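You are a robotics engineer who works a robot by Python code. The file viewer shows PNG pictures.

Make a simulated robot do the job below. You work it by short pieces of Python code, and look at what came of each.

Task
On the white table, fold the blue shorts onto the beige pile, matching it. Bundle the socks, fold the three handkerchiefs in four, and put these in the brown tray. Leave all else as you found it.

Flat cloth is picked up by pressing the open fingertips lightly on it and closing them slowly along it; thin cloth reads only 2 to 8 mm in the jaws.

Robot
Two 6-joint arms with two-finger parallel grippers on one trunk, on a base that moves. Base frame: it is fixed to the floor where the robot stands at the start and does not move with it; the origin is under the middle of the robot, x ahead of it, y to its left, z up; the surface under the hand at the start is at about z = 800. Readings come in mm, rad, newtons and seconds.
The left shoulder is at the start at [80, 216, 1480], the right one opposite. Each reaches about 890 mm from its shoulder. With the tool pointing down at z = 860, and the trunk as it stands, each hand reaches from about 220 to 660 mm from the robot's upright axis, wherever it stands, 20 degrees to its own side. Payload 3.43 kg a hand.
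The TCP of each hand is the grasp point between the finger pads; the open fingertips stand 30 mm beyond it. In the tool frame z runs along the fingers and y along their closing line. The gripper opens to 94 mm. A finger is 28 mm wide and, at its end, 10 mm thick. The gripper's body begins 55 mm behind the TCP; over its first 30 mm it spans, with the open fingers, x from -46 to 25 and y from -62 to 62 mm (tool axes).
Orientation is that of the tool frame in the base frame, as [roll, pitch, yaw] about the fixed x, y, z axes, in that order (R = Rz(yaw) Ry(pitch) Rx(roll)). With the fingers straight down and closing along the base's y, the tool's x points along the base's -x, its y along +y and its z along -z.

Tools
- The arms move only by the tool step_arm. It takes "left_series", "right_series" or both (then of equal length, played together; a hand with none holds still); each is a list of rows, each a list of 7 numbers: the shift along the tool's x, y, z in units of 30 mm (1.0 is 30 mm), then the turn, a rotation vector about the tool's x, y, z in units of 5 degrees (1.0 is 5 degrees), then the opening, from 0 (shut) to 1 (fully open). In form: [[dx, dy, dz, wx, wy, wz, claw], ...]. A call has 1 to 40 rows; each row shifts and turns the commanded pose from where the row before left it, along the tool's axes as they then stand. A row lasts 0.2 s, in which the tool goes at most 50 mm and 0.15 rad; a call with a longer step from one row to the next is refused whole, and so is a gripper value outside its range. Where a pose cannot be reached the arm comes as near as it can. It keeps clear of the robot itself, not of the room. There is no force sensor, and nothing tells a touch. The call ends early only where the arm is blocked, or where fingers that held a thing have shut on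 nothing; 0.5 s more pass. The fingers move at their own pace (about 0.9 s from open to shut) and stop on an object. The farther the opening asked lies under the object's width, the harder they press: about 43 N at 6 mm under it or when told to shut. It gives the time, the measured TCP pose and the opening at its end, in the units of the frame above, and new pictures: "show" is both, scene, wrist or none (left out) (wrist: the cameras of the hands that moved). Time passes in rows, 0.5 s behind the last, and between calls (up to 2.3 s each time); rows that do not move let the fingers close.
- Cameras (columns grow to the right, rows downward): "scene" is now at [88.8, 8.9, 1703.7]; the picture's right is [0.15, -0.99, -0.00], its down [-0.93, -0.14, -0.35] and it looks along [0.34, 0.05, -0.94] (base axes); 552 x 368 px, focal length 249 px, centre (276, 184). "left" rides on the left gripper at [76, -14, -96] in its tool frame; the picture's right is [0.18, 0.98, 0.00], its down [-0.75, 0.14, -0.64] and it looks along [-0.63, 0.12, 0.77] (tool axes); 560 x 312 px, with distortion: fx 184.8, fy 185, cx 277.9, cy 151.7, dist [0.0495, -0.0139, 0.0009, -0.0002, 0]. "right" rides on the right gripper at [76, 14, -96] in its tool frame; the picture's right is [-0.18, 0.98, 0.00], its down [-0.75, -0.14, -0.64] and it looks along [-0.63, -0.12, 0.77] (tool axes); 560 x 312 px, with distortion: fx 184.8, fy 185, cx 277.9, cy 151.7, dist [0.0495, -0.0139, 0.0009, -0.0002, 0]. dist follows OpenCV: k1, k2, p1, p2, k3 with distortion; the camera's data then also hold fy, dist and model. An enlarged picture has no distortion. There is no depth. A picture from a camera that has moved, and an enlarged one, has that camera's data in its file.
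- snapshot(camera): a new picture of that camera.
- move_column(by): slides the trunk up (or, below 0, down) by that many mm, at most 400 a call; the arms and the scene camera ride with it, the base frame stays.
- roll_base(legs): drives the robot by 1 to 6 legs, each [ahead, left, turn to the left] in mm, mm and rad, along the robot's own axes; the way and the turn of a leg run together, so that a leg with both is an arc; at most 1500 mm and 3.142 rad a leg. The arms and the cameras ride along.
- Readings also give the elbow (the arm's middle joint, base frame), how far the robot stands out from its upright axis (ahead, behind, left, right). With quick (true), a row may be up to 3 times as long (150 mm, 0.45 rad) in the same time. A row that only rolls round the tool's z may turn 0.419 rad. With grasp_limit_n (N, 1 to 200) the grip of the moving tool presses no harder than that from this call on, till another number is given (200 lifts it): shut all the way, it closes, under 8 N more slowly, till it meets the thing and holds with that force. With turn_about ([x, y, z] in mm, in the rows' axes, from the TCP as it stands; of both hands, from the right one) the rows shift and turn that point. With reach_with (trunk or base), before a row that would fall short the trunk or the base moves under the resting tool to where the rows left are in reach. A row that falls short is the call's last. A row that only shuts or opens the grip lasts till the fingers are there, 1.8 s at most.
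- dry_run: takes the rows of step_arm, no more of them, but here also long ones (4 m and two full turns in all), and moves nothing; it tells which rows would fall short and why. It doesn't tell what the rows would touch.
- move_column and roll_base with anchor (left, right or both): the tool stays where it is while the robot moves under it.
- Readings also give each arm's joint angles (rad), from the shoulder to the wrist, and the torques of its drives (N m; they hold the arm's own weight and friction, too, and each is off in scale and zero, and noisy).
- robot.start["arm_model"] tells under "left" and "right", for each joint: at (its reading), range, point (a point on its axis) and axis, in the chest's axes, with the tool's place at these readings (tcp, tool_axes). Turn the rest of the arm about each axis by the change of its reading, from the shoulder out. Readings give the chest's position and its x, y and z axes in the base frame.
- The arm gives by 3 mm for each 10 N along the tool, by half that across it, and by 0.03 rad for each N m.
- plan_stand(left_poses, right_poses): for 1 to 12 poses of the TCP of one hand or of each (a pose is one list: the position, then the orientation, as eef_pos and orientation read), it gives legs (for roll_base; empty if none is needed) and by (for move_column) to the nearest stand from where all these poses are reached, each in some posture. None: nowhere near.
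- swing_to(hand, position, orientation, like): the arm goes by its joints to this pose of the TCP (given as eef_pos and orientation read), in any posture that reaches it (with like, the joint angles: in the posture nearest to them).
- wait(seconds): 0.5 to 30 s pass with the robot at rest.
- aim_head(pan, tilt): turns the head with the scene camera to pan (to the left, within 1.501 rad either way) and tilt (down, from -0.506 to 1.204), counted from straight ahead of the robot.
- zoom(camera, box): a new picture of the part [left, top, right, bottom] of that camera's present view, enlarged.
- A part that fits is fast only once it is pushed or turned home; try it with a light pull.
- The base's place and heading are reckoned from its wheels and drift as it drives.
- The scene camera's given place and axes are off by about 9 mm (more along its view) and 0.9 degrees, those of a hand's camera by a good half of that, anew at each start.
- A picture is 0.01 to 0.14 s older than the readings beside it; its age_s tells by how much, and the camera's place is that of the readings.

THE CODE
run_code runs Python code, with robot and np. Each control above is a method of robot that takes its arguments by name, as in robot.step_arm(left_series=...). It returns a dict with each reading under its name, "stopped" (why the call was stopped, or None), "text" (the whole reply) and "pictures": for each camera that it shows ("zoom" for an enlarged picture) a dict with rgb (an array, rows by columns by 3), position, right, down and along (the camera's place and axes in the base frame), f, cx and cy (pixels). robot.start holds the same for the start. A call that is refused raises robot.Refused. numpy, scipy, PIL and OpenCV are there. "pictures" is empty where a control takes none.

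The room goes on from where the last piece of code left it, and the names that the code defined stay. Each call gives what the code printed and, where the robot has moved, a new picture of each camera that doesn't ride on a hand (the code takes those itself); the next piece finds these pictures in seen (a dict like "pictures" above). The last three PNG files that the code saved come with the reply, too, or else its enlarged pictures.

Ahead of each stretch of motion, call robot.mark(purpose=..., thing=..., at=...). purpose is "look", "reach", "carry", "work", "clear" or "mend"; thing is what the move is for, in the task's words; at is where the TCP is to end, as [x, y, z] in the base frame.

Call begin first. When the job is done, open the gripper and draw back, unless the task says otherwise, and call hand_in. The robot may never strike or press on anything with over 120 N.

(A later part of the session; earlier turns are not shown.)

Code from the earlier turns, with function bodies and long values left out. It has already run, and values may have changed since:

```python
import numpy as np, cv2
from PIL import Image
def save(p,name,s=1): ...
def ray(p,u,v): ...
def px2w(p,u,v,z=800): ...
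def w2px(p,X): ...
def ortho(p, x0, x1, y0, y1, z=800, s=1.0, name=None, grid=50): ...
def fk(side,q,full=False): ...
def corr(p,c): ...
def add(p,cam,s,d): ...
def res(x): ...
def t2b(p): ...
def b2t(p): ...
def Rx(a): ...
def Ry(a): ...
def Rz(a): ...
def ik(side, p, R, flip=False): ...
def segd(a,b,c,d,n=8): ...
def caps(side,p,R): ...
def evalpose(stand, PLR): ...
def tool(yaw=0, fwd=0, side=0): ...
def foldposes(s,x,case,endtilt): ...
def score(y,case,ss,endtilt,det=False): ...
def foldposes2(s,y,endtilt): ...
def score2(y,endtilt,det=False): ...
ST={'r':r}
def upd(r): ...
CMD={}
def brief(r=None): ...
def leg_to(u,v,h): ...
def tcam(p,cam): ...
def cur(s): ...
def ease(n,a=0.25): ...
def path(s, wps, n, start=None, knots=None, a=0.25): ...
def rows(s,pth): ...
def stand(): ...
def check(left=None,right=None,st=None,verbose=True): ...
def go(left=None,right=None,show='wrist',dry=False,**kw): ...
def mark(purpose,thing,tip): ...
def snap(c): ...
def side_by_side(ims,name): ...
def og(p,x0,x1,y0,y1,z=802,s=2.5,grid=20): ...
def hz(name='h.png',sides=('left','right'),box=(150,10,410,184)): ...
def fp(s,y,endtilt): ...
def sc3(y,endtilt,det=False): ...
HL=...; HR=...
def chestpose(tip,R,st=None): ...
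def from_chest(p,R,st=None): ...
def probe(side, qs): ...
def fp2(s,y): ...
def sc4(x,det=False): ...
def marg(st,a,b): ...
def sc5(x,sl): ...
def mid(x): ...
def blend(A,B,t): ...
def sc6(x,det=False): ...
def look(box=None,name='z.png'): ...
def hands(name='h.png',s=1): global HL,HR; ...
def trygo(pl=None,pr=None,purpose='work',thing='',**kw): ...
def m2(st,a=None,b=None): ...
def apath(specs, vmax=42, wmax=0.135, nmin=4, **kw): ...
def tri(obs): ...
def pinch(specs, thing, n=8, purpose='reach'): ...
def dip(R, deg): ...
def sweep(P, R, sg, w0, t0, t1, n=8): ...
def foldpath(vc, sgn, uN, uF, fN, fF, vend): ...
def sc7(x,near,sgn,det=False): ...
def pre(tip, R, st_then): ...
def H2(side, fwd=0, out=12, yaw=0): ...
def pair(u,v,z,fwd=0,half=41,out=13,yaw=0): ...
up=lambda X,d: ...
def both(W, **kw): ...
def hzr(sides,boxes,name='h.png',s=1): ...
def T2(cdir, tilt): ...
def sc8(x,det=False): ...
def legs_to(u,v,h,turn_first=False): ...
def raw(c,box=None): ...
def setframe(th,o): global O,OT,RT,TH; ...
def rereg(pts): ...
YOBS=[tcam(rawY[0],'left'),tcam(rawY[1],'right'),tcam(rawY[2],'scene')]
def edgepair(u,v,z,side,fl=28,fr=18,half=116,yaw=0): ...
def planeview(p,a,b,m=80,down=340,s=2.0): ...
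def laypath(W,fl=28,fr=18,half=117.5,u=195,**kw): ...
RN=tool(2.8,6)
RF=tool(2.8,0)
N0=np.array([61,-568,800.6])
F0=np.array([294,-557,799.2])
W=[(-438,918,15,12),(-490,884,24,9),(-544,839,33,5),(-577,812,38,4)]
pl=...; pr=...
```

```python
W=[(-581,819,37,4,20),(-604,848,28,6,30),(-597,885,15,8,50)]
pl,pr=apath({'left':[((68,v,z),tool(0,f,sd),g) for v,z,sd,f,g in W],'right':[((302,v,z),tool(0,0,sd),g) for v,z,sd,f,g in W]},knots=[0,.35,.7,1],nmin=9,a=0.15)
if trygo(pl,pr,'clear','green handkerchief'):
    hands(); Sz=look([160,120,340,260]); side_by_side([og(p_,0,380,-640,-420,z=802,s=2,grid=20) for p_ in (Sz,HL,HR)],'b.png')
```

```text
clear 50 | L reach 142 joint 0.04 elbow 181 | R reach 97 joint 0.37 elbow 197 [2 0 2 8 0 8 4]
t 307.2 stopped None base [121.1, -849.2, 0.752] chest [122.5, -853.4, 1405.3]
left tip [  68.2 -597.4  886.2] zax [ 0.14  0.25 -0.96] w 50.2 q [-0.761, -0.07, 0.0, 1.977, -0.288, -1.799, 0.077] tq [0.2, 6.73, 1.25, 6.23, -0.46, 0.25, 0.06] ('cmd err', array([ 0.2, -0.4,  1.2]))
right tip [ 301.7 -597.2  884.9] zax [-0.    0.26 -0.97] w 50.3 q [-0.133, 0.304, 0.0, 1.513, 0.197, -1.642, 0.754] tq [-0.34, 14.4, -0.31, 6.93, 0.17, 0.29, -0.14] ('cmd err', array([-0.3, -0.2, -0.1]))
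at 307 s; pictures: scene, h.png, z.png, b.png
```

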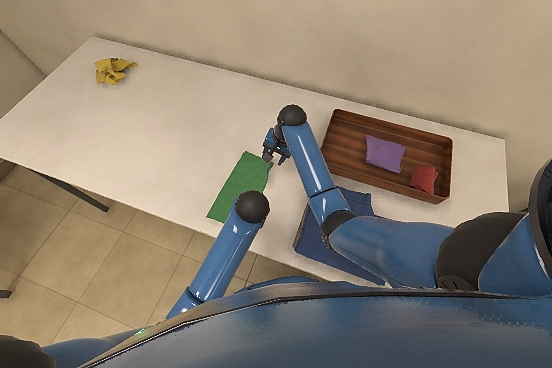

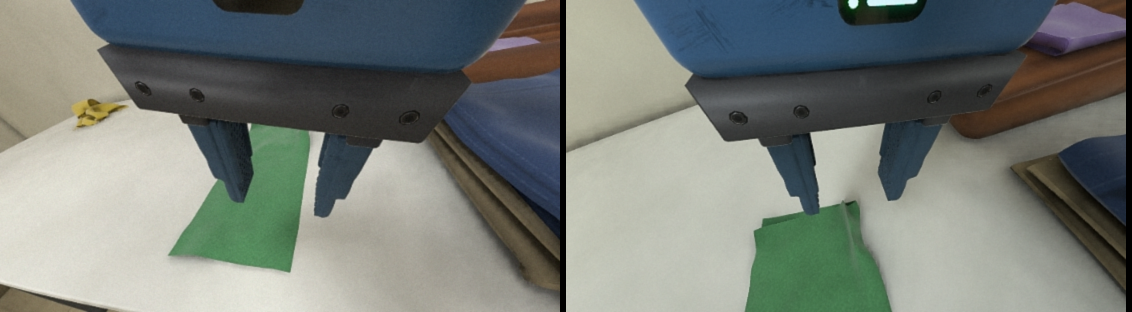

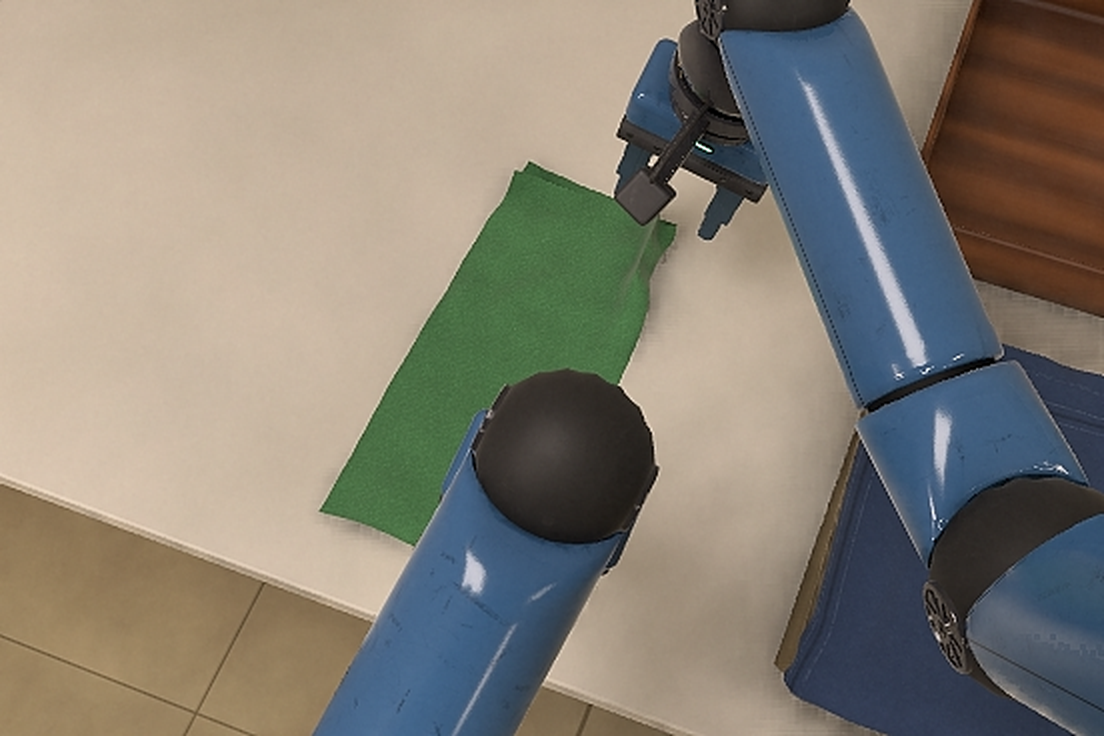

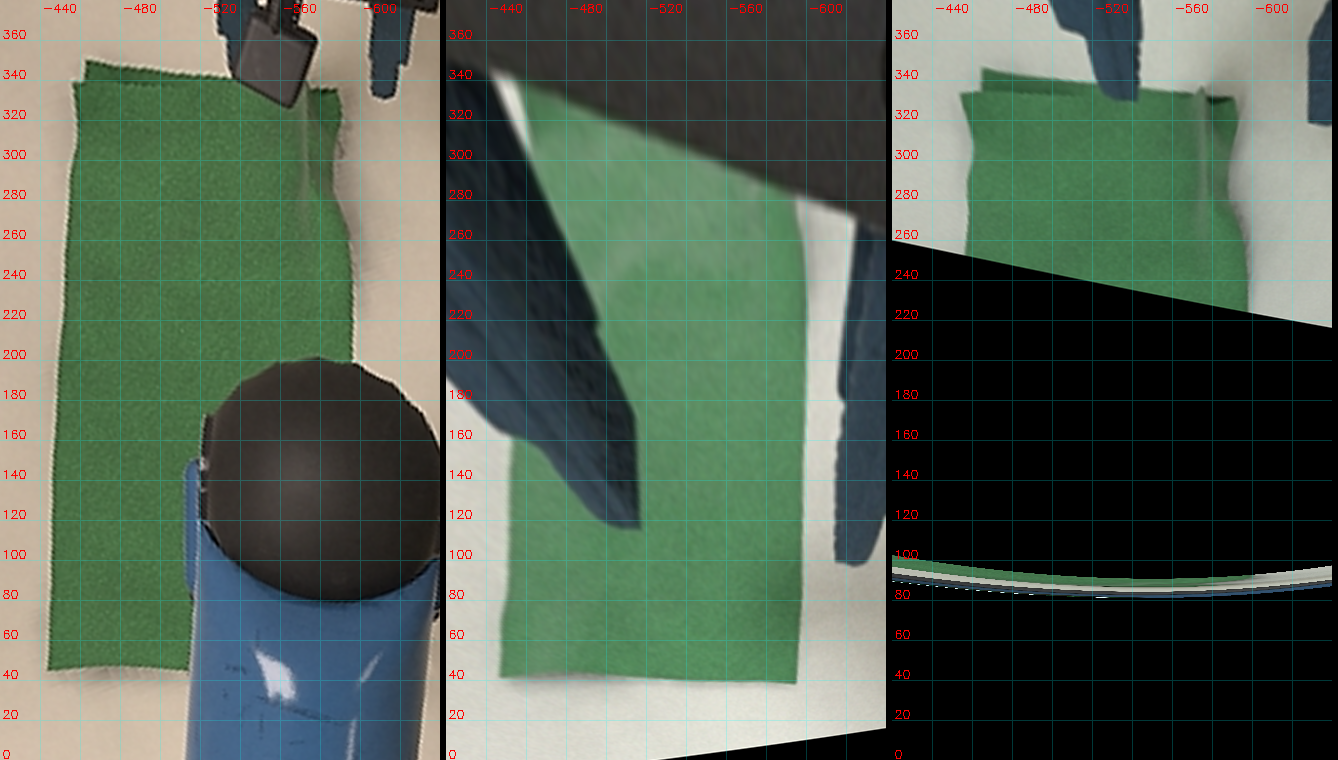

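```python
def close2(A,B,g,thing,rise=1.2):
    n=4; ts=np.arange(1,n+1)/n
    return trygo([(A[0]+[0,0,rise*t],A[1],g*(1-t)) for t in ts],[(B[0]+[0,0,rise*t],B[1],g*(1-t)) for t in ts],'reach',thing)
CMD.clear()
A,B=pair(188,-526,803,half=44,yaw=-2.4)
pl,pr=apath({'left':[((105,-490,885),tool(-38,5,-3),54),(*up(A,[-4,14,40]),56),(*A,56)],'right':[((275,-605,880),tool(35,0,14),54),(*up(B,[4,-14,40]),56),(*B,56)]},knots=[0,.35,.85,1],a=0.15,wmax=0.14)
if trygo(pl,pr,'reach','green handkerchief'):
    close2(A,B,56,'green handkerchief'); hz(box=(100,0,460,200))
```

```text
clear 32 | L reach 56 joint 0.17 elbow 181 | R reach 130 joint 0.35 elbow 190 [16 16  6  0 16  6 12]
t 311.0 stopped None base [121.1, -849.2, 0.752] chest [120.9, -854.5, 1405.5]
left tip [ 189.9 -481.2  805.4] zax [-0.01 -0.22 -0.98] w 56.1 q [-0.237, 0.454, 0.0, 1.037, 0.208, -1.574, -1.962] tq [-0.48, 12.02, 1.37, 4.39, 0.13, -0.18, 0.07] ('cmd err', array([-0. ,  0.7,  2.5]))
right tip [ 186.2 -570.7  805. ] zax [ 0.01  0.23 -0.97] w 56.3 q [-0.386, 0.145, 0.0, 1.482, 0.124, -1.433, -0.571] tq [-0.82, 9.35, -0.41, 4.78, 0.33, 0.01, -0.16] ('cmd err', array([ 0. , -0.9,  2. ]))
clear 32 | L reach 54 joint 0.44 elbow 237 | R reach 129 joint 0.57 elbow 193 [0 0 3 3 0 3 3]
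t 314.2 stopped None base [121.2, -849.2, 0.752] chest [121.4, -854.0, 1405.3]
left tip [ 190.2 -482.1  806.9] zax [-0.01 -0.22 -0.98] w 8.7 q [-0.239, 0.45, 0.0, 1.051, 0.206, -1.581, -1.962] tq [1.41, 12.58, 1.27, 4.1, -0.39, 0.13, 0.04] ('cmd err', array([ 0.2, -0.2,  2.8]))
right tip [ 185.5 -570.3  805.1] zax [ 0.    0.23 -0.97] w 2.6 q [-0.384, 0.145, 0.0, 1.484, 0.131, -1.436, -0.578] tq [0.23, 9.1, -0.21, 5.41, -0.06, -0.14, -0.17] ('cmd err', array([-0.5, -0.6,  0.9]))
at 314 s; pictures: scene, h.png
```

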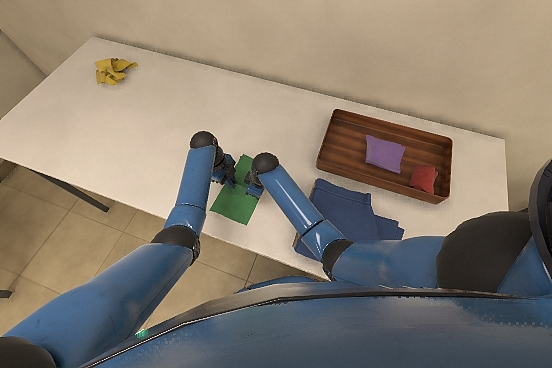

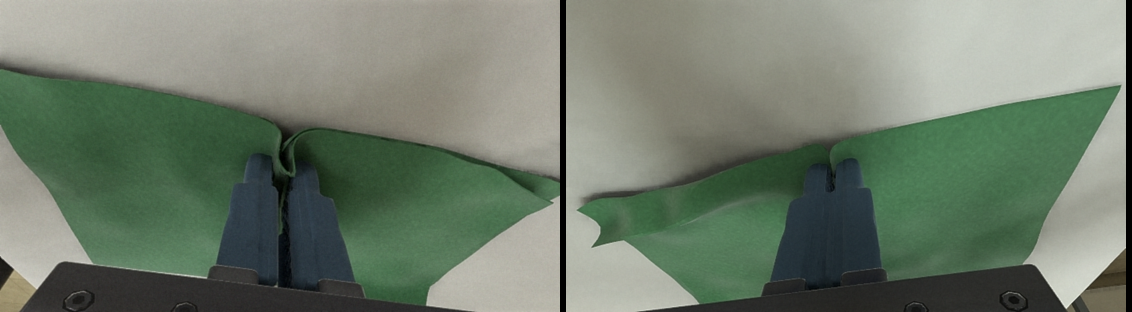

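```python
zs=[805.5,807,808.5,810,813,821,836,856,873,882]
PP=[pair(188,-526,z,max(0,z-812)*0.12,half=44,yaw=-2.4) for z in zs]
if trygo([p[0]+(0,) for p in PP],[p[1]+(0,) for p in PP],'work','green handkerchief'): hz(box=(100,0,460,200)); Sz=look([160,120,340,260])
```

```text
clear 32 | L reach 56 joint 0.27 elbow 217 | R reach 131 joint 0.40 elbow 190 [5 0 9 9 0 9 9]
t 316.9 stopped None base [121.2, -849.2, 0.752] chest [122.2, -853.1, 1405.3]
left tip [ 189.3 -482.3  881.7] zax [ 0.13 -0.23 -0.96] w 2.2 q [-0.211, 0.339, 0.0, 1.449, 0.271, -1.74, -1.948] tq [1.21, 14.46, 1.46, 6.32, -0.16, 0.26, 0.02] ('cmd err', array([-0.6, -0.3, -0.3]))
right tip [ 185.6 -570.3  881.3] zax [ 0.15  0.22 -0.96] w 2.6 q [-0.459, 0.108, 0.0, 1.763, -0.014, -1.599, -0.515] tq [-0.17, 10.13, -0.35, 6.91, -0.34, 0.05, -0.15] ('cmd err', array([-0.4, -0.5, -0.7]))
at 317 s; pictures: scene, h.png, z.png
```

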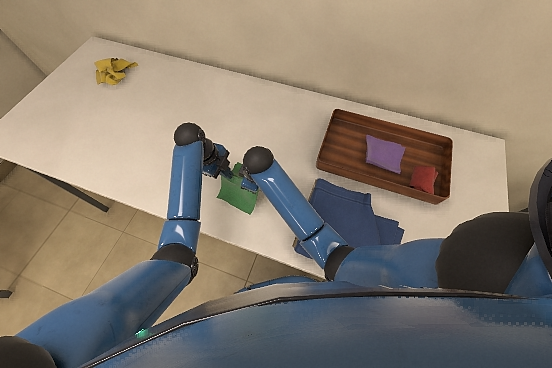

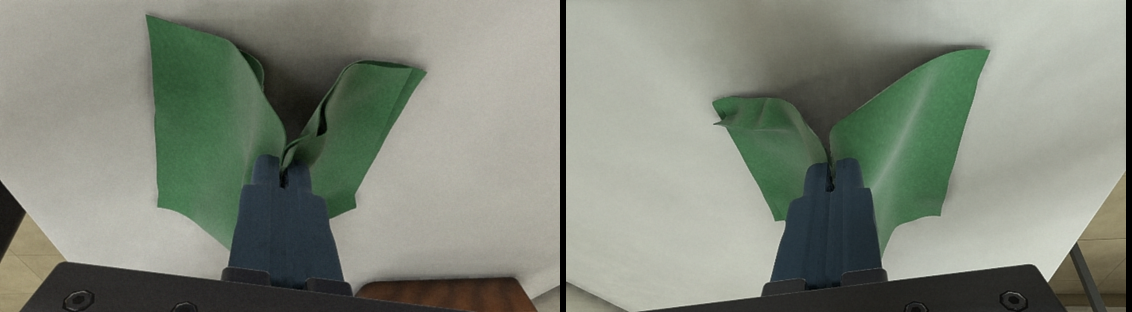

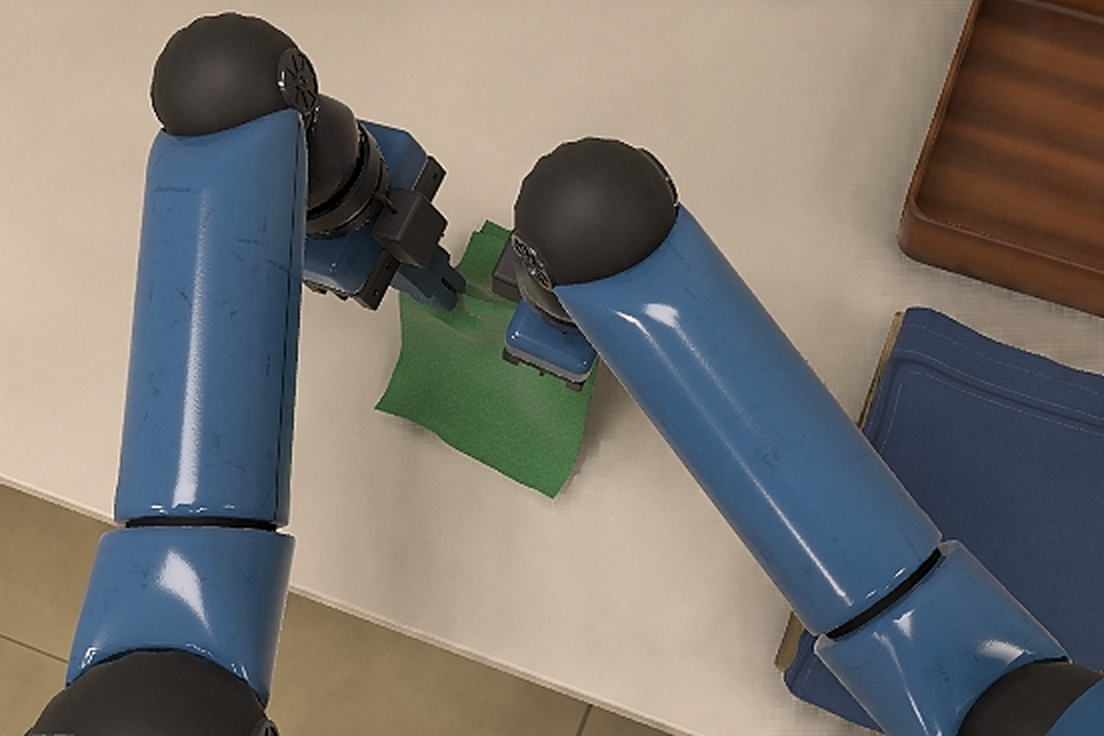

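```python
stT=(-228,-836,0,1405)
A,B=pair(560,-836,1005,42,half=44); a=pre(*A,stT); b=pre(*B,stT)
Am,Bm=pair(205,-518,968,20,half=44,yaw=4)
pl,pr=apath({'left':[(*Am,0),(*a,0)],'right':[(*Bm,0),(*b,0)]},knots=[0,.27,1],vmax=32,a=0.25)
if trygo(pl,pr,'carry','green handkerchief'):
    mark('carry','green handkerchief',A[0])
    upd(robot.roll_base(legs=[leg_to(*stT[:3])])); upd(robot.move_column(by=-42)); CMD.clear(); brief(); print(stand())
    hands(); Sz=look([150,30,390,210]); side_by_side([og(HL,340,680,-1100,-680,z=808,s=1.5,grid=20),og(HR,340,680,-1100,-680,z=808,s=1.5,grid=20)],'b.png')
```

```text
clear 31 | L reach 71 joint 0.20 elbow 209 | R reach 71 joint 0.28 elbow 190 [14 19  4  7 19  5  0]
t 321.4 stopped None base [121.1, -849.2, 0.752] chest [122.4, -853.0, 1405.3]
left tip [ 402.  -353.2 1005.8] zax [ 0.67  0.17 -0.72] w 2.0 q [-0.209, 0.653, 0.0, 1.148, 0.098, -1.045, -1.466] tq [0.21, 18.82, 1.18, 7.63, -0.11, 0.72, 0.04] ('cmd err', array([-0.3,  0.5,  0.5]))
right tip [ 449.7 -425.6 1004.9] zax [ 0.41  0.55 -0.73] w 2.6 q [-0.211, 0.656, 0.0, 1.141, 0.105, -1.044, -1.468] tq [0.09, 19.26, -0.36, 7.63, -0.14, 0.88, -0.16] ('cmd err', array([-0.7,  1.5, -0.3]))
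t 325.4 stopped None base [127.6, -870.7, 0.176] chest [129.4, -869.4, 1363.8]
left tip [ 560.4 -791.5  964.7] zax [ 0.65 -0.22 -0.72] w 2.0 q [-0.209, 0.651, 0.0, 1.148, 0.099, -1.044, -1.466] tq [1.18, 18.38, 1.05, 6.66, -0.17, 0.81, 0.02] 
right tip [ 560.2 -878.7  964. ] zax [ 0.65  0.24 -0.73] w 2.6 q [-0.211, 0.654, 0.0, 1.143, 0.105, -1.045, -1.47] tq [0.48, 19.45, -0.34, 7.29, -0.04, 0.98, -0.19] 
(np.float64(-227.56682925607421), np.float64(-840.8223699638846), np.float64(0.0053538745925237885), np.float64(1363.8))
at 326 s; pictures: scene, h.png, z.png, b.png
```

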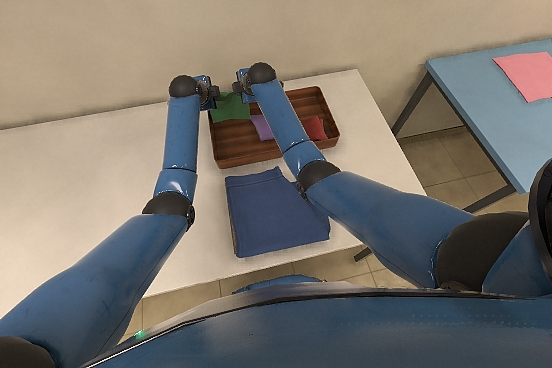

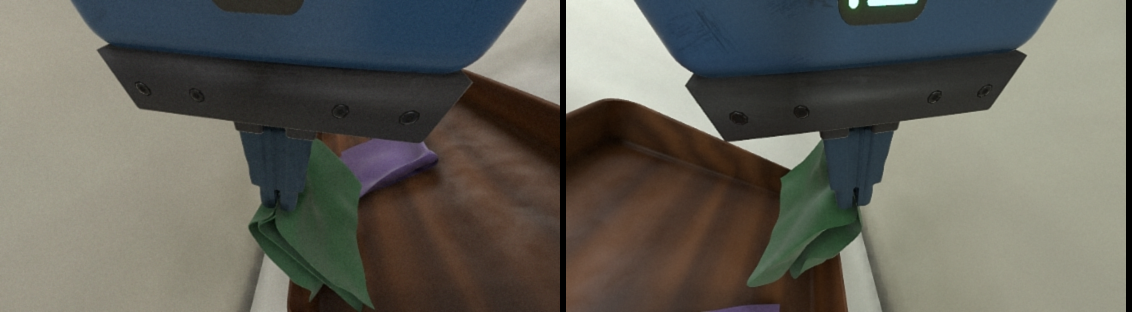

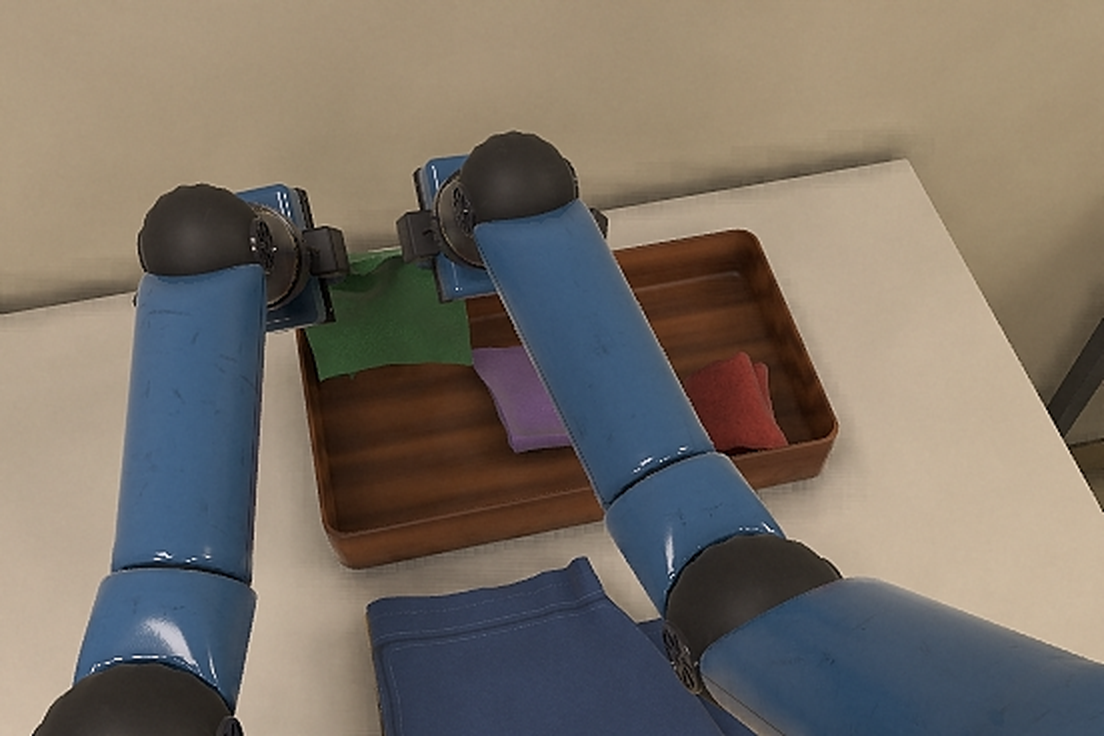

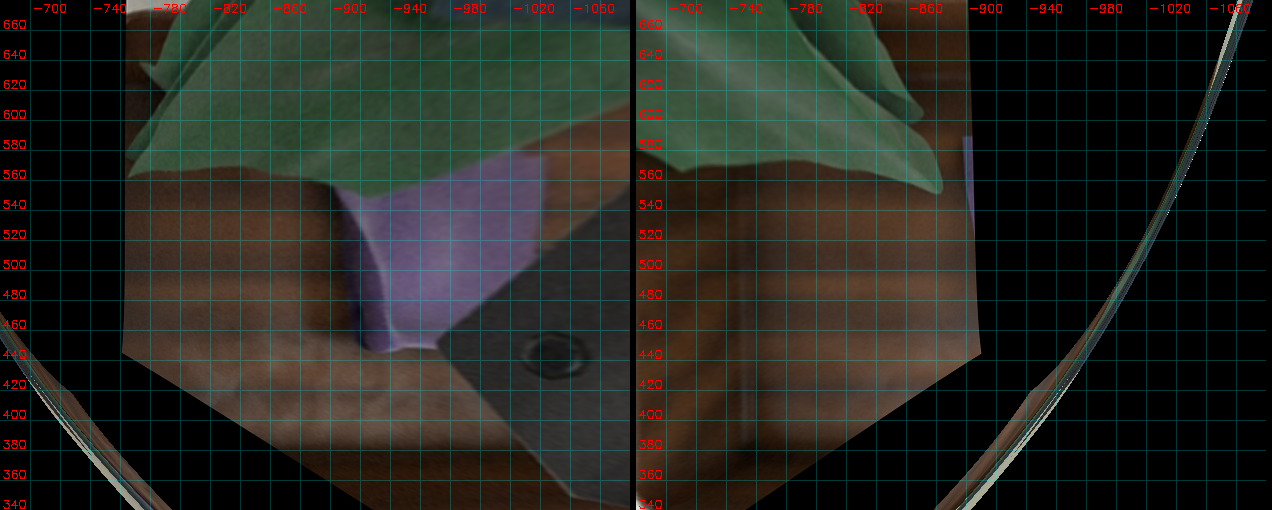

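```python
def both2(W,half=44,**kw):
    L=[];Rr=[]
    for u,v,z,f,g,oL,oR in W:
        L.append((np.array([u,v+half,z],float),H2('left',f,oL),g)); Rr.append((np.array([u,v-half,z],float),H2('right',f,oR),g))
    return apath({'left':L,'right':Rr},**kw)
pl,pr=both2([(594,-831,957,45,0,11,15),(602,-829,930,45,0,10,16),(550,-829,890,37,0,8,18),(496,-829,843,27,0,7,19),(464,-829,819,21,0,7,19)],vmax=20,a=0.2)
if trygo(pl,pr,'carry','green handkerchief'): hz(box=(100,0,460,200)); Sz=look([170,60,330,180])
```

```text
clear 32 | L reach 24 joint 0.72 elbow 221 | R reach 21 joint 0.69 elbow 219 [12  4  4 16  4  4 16]
t 329.9 stopped None base [127.7, -870.6, 0.176] chest [129.8, -869.1, 1363.8]
left tip [ 465.  -784.7  820.4] zax [ 0.36 -0.13 -0.92] w 2.2 q [-0.248, 0.572, 0.0, 0.984, 0.037, -1.166, -1.36] tq [1.52, 13.9, 1.23, 4.93, -0.21, -0.48, -0.05] ('cmd err', array([0.8, 0.3, 1.3]))
right tip [ 465.  -872.3  818.9] zax [ 0.34  0.33 -0.88] w 2.6 q [-0.192, 0.567, 0.0, 0.956, 0.288, -1.114, -1.51] tq [0.91, 17.62, -0.47, 6.27, 0.09, 0.19, -0.2] ('cmd err', array([ 0.9,  0.6, -0.2]))
at 330 s; pictures: scene, h.png, z.png
```

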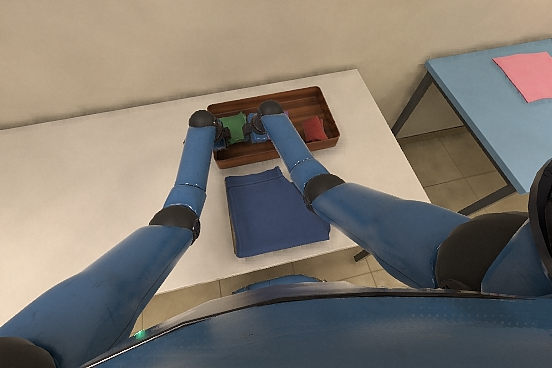

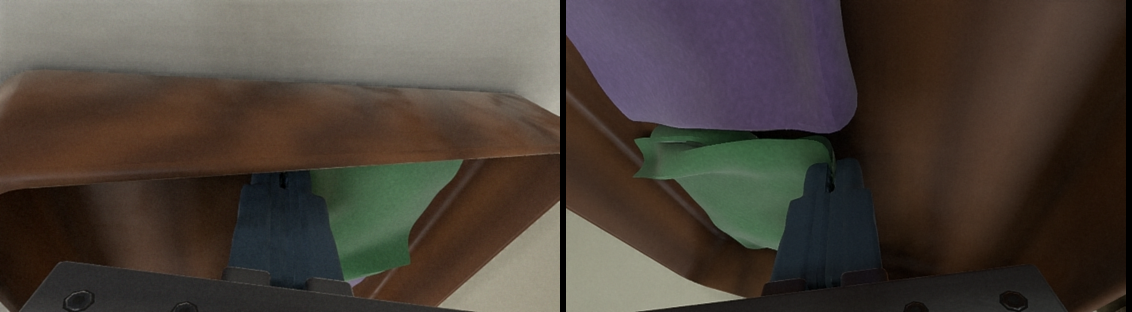

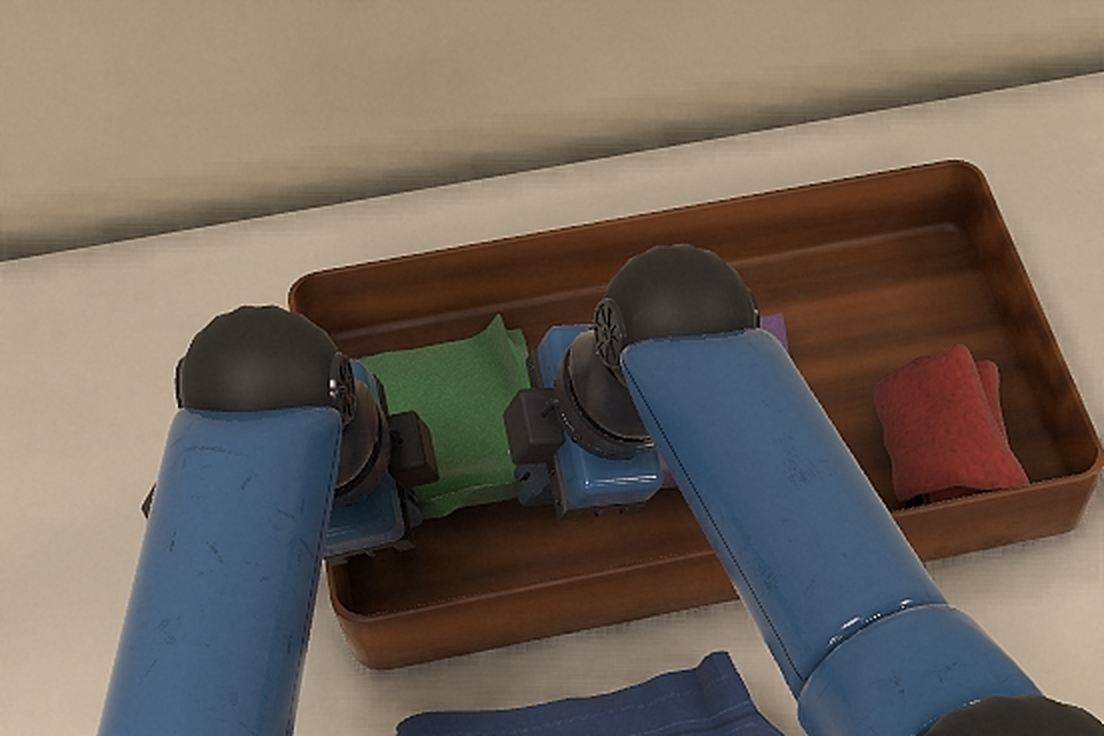

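```python
pl,pr=both2([(462,-829,826,21,20,7,19),(440,-829,848,19,26,7,19)],knots=[0,.5,1],nmin=6,a=0.15)
l2,r2=[path(s,[(*X,45)],6,start=p[-1],a=0.3) for s,X,p in zip(('left','right'),pair(415,-829,928,18,70,8),(pl,pr))]
if trygo(pl+l2,pr+r2,'clear','green handkerchief'): hands('a.png'); Sz=look([170,60,330,180]); hzr(['left','right'],[(225,35,405,150),(160,45,340,160)])
```

```text
clear 32 | L reach 48 joint 0.36 elbow 197 | R reach 46 joint 0.37 elbow 198 [ 2  0 11 11  0 11  9]
t 333.3 stopped None base [127.7, -870.7, 0.176] chest [129.9, -869.1, 1363.7]
left tip [ 414.8 -758.6  927.6] zax [ 0.3  -0.14 -0.94] w 46.2 q [-0.209, 0.466, 0.0, 1.515, 0.072, -1.648, -1.375] tq [0.1, 16.14, 1.17, 6.37, -0.02, 0.33, 0.01] ('cmd err', array([-0.2,  0.3, -0.4]))
right tip [ 416.  -899.   926.9] zax [ 0.31  0.14 -0.94] w 46.2 q [-0.241, 0.475, 0.0, 1.497, 0.065, -1.634, -1.328] tq [-0.32, 16.69, -0.42, 6.56, 0.09, 0.47, -0.17] ('cmd err', array([ 0.9, -0.1, -1.2]))
at 333 s; pictures: scene, a.png, z.png, h.png
```

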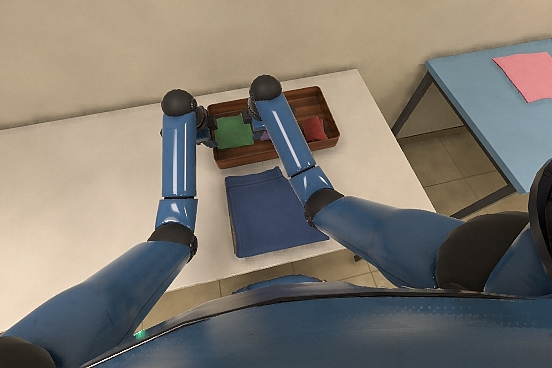

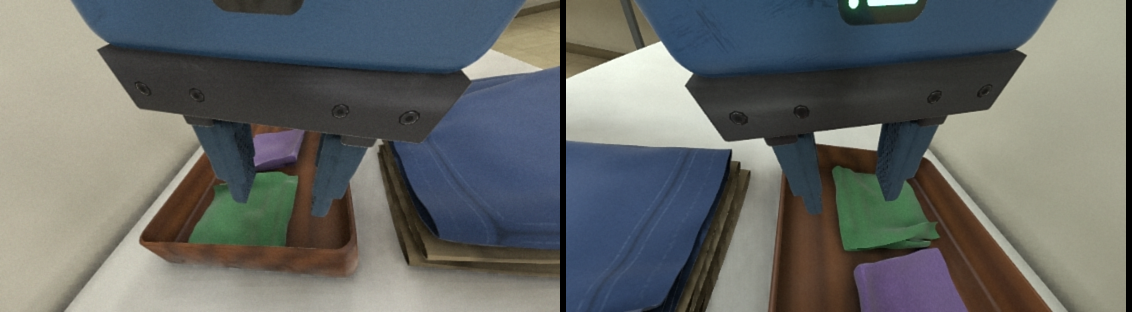

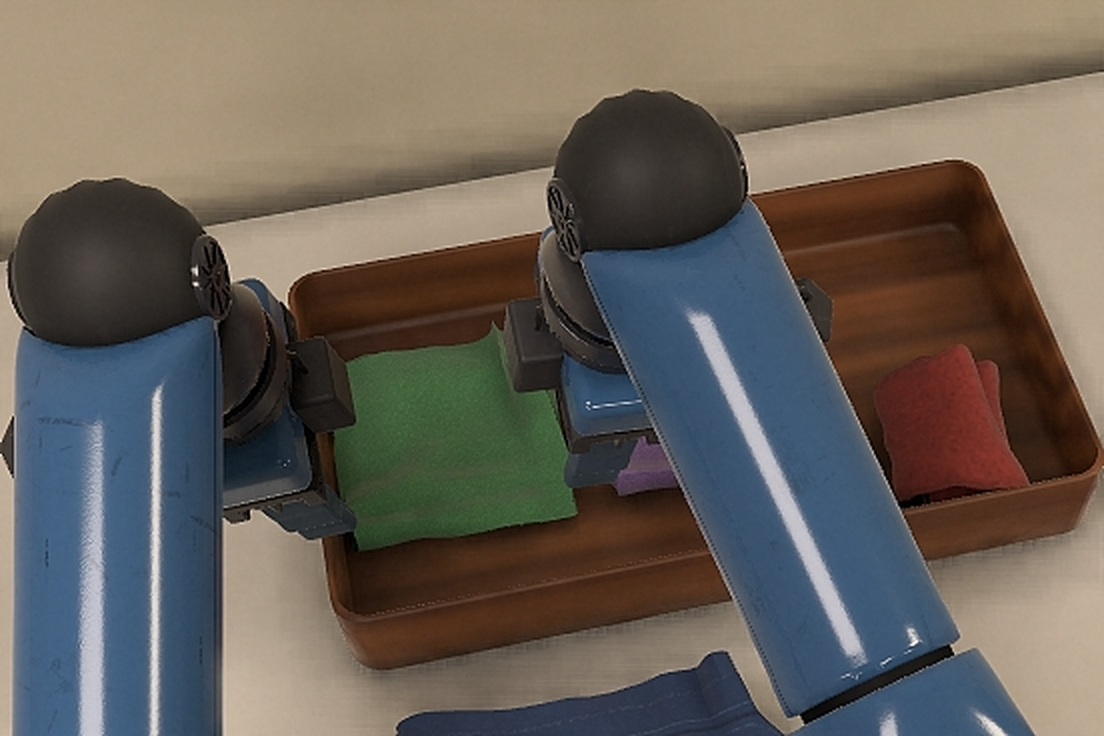

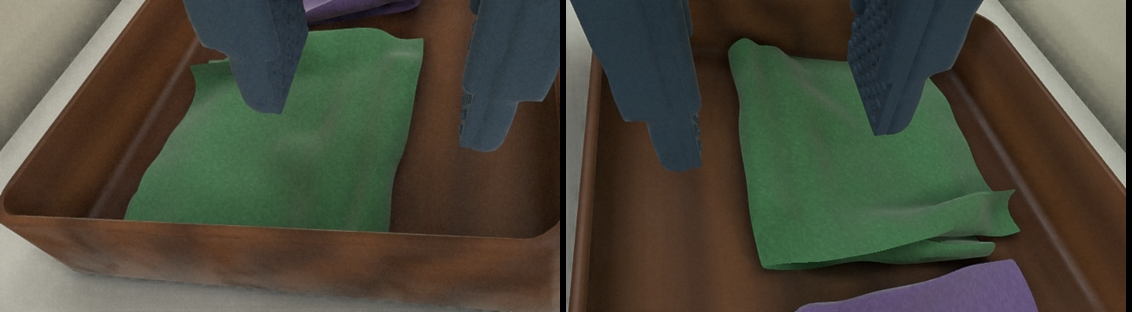

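```python
side_by_side([og(p_,430,690,190,450,z=802,s=2.1,grid=20) for p_ in YOBS[:2]],'b.png')
Sy=look([0,100,60,150],'z.png') if False else None
side_by_side([cv2.resize(np.ascontiguousarray(YOBS[0]['rgb'][::-1,::-1][20:300,150:430]),None,fx=2.2,fy=2.2,interpolation=cv2.INTER_CUBIC),cv2.resize(np.ascontiguousarray(YOBS[1]['rgb'][::-1,::-1][0:300,160:470]),None,fx=2.2,fy=2.2,interpolation=cv2.INTER_CUBIC)],'h.png')
```

```text
at 333 s; pictures: b.png, h.png
```

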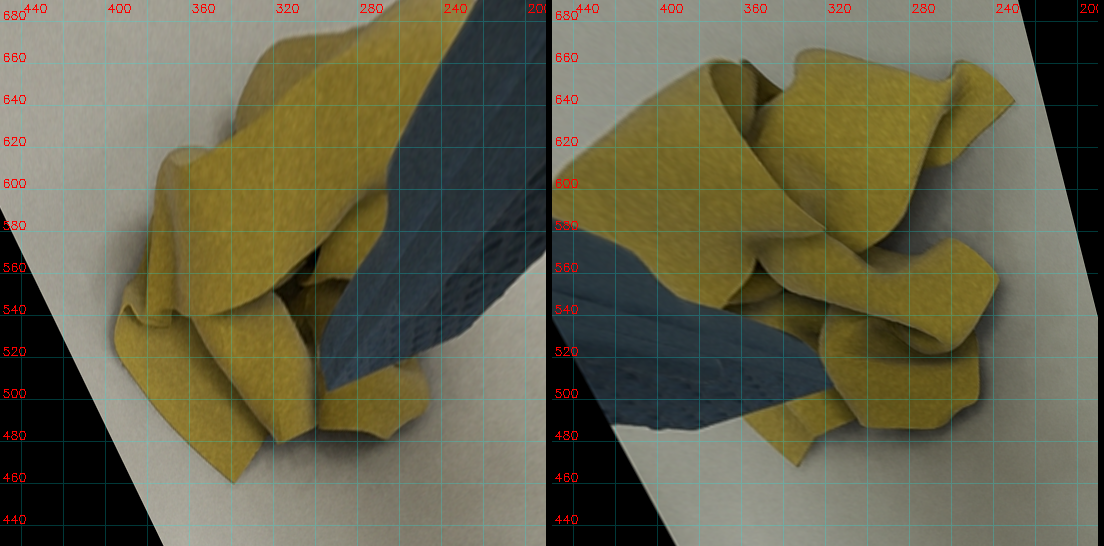

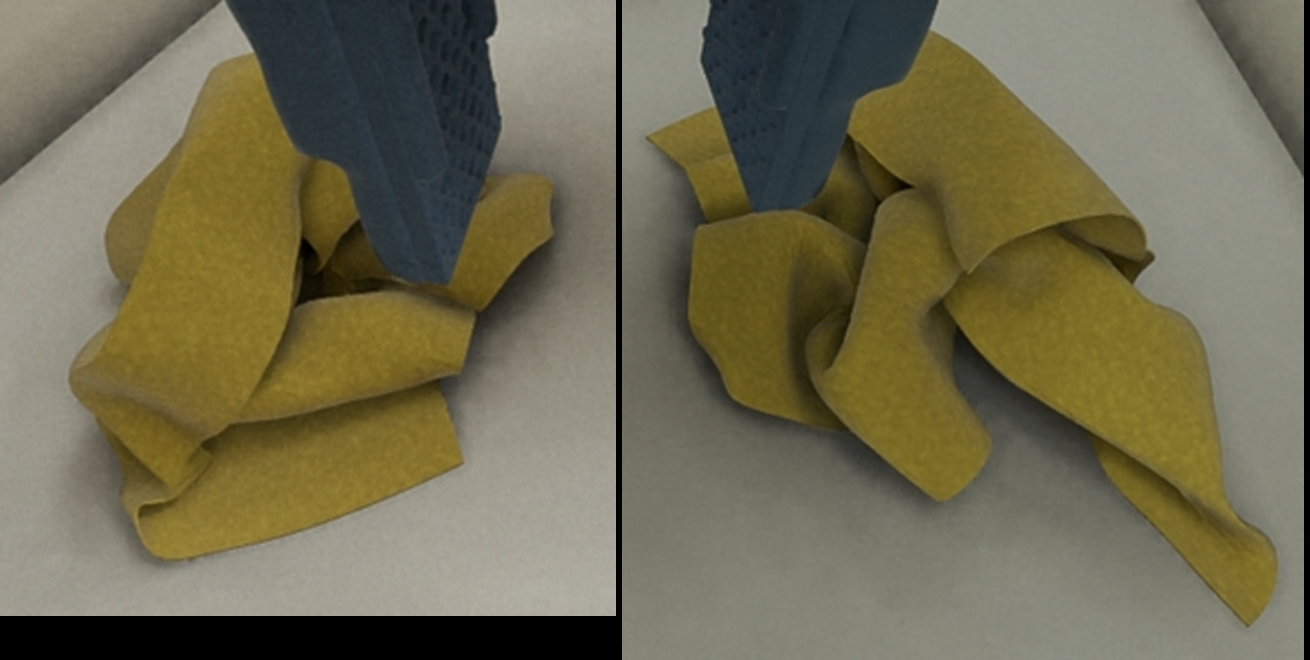

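```python
mark('reach','yellow handkerchief',(430,370,928))
upd(robot.roll_base(legs=legs_to(-228,205,0.45))); CMD.clear(); brief(); print(stand())
S=snap('scene'); Image.fromarray(og(S,-100,800,-800,700,z=800,s=0.9,grid=50)).save('a.png'); hands()
```

```text
t 340.2 stopped None base [-47.0, 148.4, 0.63] chest [-50.0, 150.9, 1363.7]
left tip [309.2 552.1 927.4] zax [ 0.33  0.01 -0.94] w 46.2 q [-0.209, 0.466, 0.0, 1.515, 0.073, -1.646, -1.375] tq [-0.36, 15.74, 1.36, 6.43, 0.11, 0.48, 0.07] 
right tip [372.2 426.9 927. ] zax [ 0.21  0.26 -0.94] w 46.2 q [-0.243, 0.475, 0.0, 1.497, 0.063, -1.634, -1.328] tq [0.63, 16.33, -0.3, 7.04, -0.02, 0.39, -0.18] 
(np.float64(-230.3457289039311), np.float64(195.12585640495624), np.float64(0.46341193592683516), np.float64(1363.7))
at 340 s; pictures: scene, a.png, h.png
```

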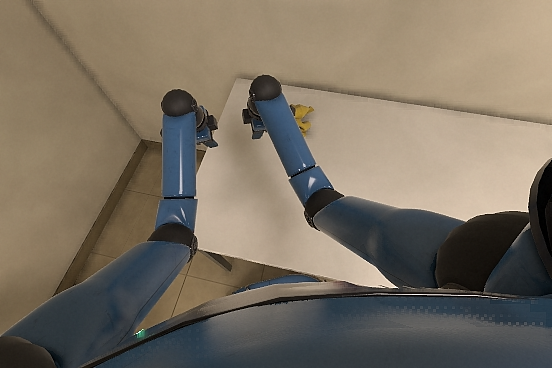

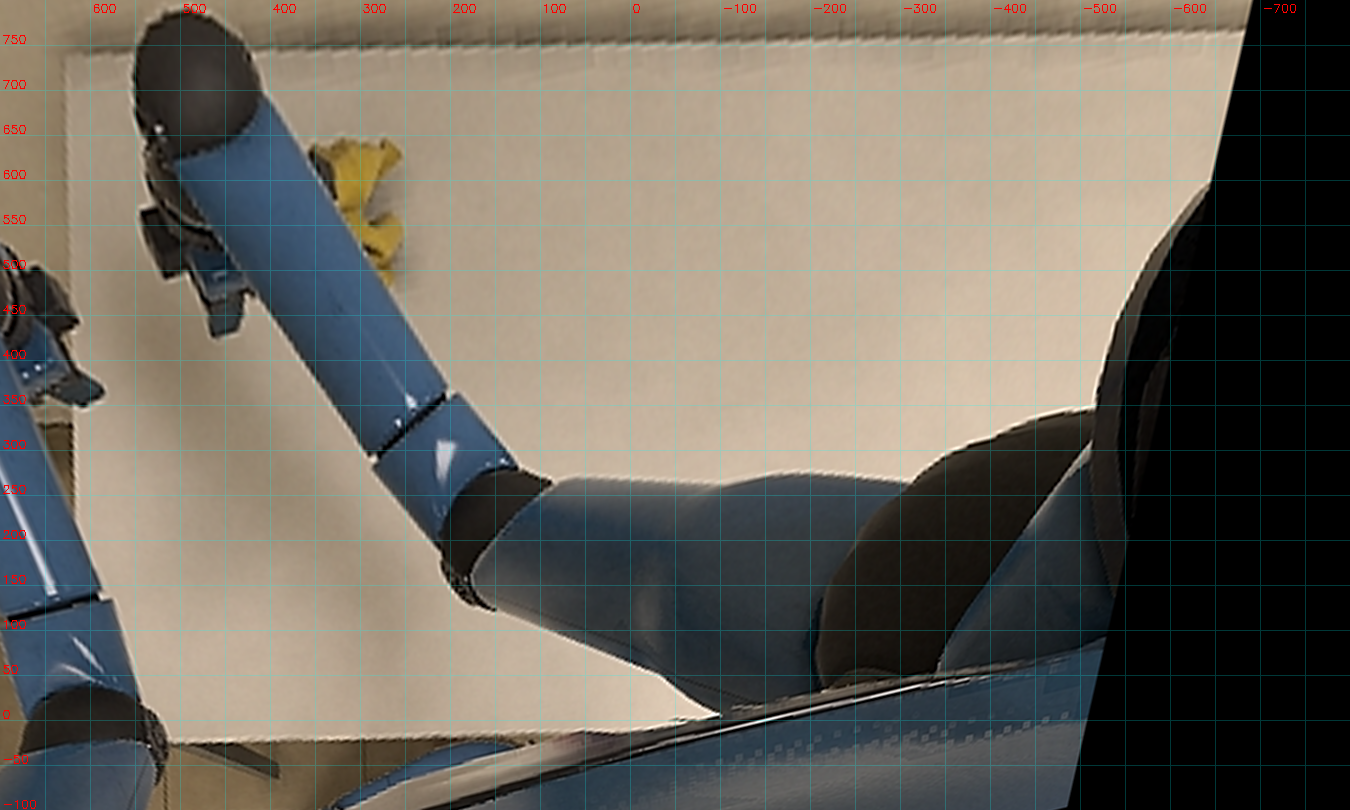

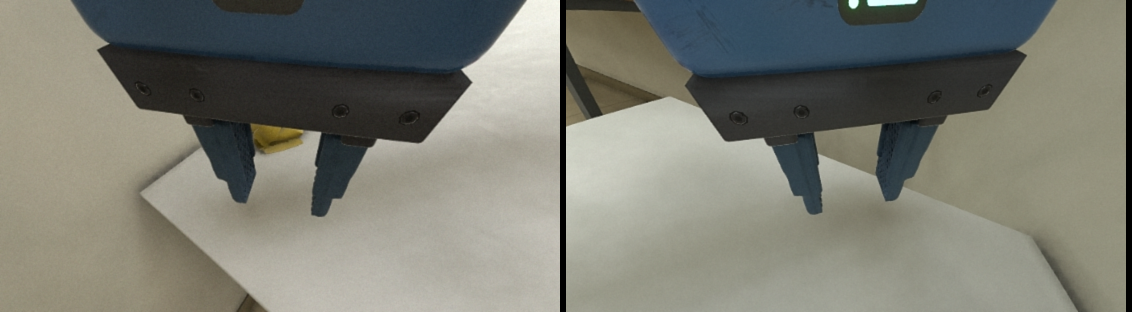

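```python
rereg([((738,628),(761,598)),((765,-650),(762,-680)),((240,617),(263,598))]); print(stand())
st=list(stand()); st[3]-=85
RY3=T2(80,20); RY1=T2(-47,30)
print(m2(st,((490,358,806),RY1),((545,305,835),RY3)))
pl,pr=apath({'left':[((420,425,975),RY1,44)],'right':[((540,250,990),RY3,60)]},a=0.2,wmax=0.13,vmax=34)
if trygo(pl,pr,'reach','yellow handkerchief'):
    upd(robot.move_column(by=-85)); CMD.clear(); brief(); hands()
    ZL=tcam(raw('left',(200,20,440,200)),'left'); ZR=tcam(raw('right',(170,10,400,170)),'right'); ZS=look([255,65,335,125])
    side_by_side([cv2.resize(np.ascontiguousarray(z_['rgb'][::-1,::-1]),None,fx=1.25,fy=1.25,interpolation=cv2.INTER_CUBIC) for z_ in (ZL,ZR)],'a.png')
```

```text
shift [-10.7  14.1] turn 0.0206
(np.float64(-215.90666312656842), np.float64(185.48509779852594), np.float64(0.44283738554791063), np.float64(1363.7))
cl 48 l reach -17 joint 0.18 elb 279 q[-0.4   1.07  0.22  0.47 -0.99 -1.07] | r reach 29 joint 0.53 elb 208 q[ 0.11  0.85  0.8   0.3  -1.48 -1.07]
clear 75 | L reach 71 joint 0.35 elbow 200 | R reach 69 joint 0.24 elbow 201 [0 8 2 0 8 6 0]
t 342.4 stopped None base [-47.0, 148.4, 0.63] chest [-48.9, 149.6, 1363.7]
left tip [420.6 424.1 975.4] zax [ 0.35 -0.37 -0.86] w 43.2 q [-0.276, 0.728, 0.0, 1.15, 0.431, -1.566, -0.922] tq [0.66, 18.93, 1.2, 6.83, 0.48, 0.35, -0.04] ('cmd err', array([ 0.4, -0.9,  0.3]))
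right tip [540.4 248.1 989.1] zax [ 0.06  0.34 -0.94] w 59.2 q [0.197, 0.792, 0.0, 1.129, 0.328, -1.763, -1.063] tq [-0.69, 20.38, -0.24, 6.79, 0.24, 0.28, -0.19] ('cmd err', array([ 0.4, -2. , -0.9]))
t 344.0 stopped None base [-46.9, 148.4, 0.63] chest [-49.0, 149.5, 1279.3]
left tip [420.7 424.3 890.5] zax [ 0.35 -0.37 -0.86] w 43.2 q [-0.276, 0.73, 0.0, 1.147, 0.431, -1.564, -0.923] tq [0.18, 19.22, 1.14, 6.75, 0.45, 0.39, -0.06] 
right tip [540.4 248.8 905.5] zax [ 0.06  0.34 -0.94] w 59.2 q [0.195, 0.792, 0.0, 1.131, 0.326, -1.763, -1.063] tq [-0.21, 20.08, -0.34, 6.39, 0.29, 0.27, -0.23]
at 344 s; pictures: scene, h.png, z.png, a.png
```

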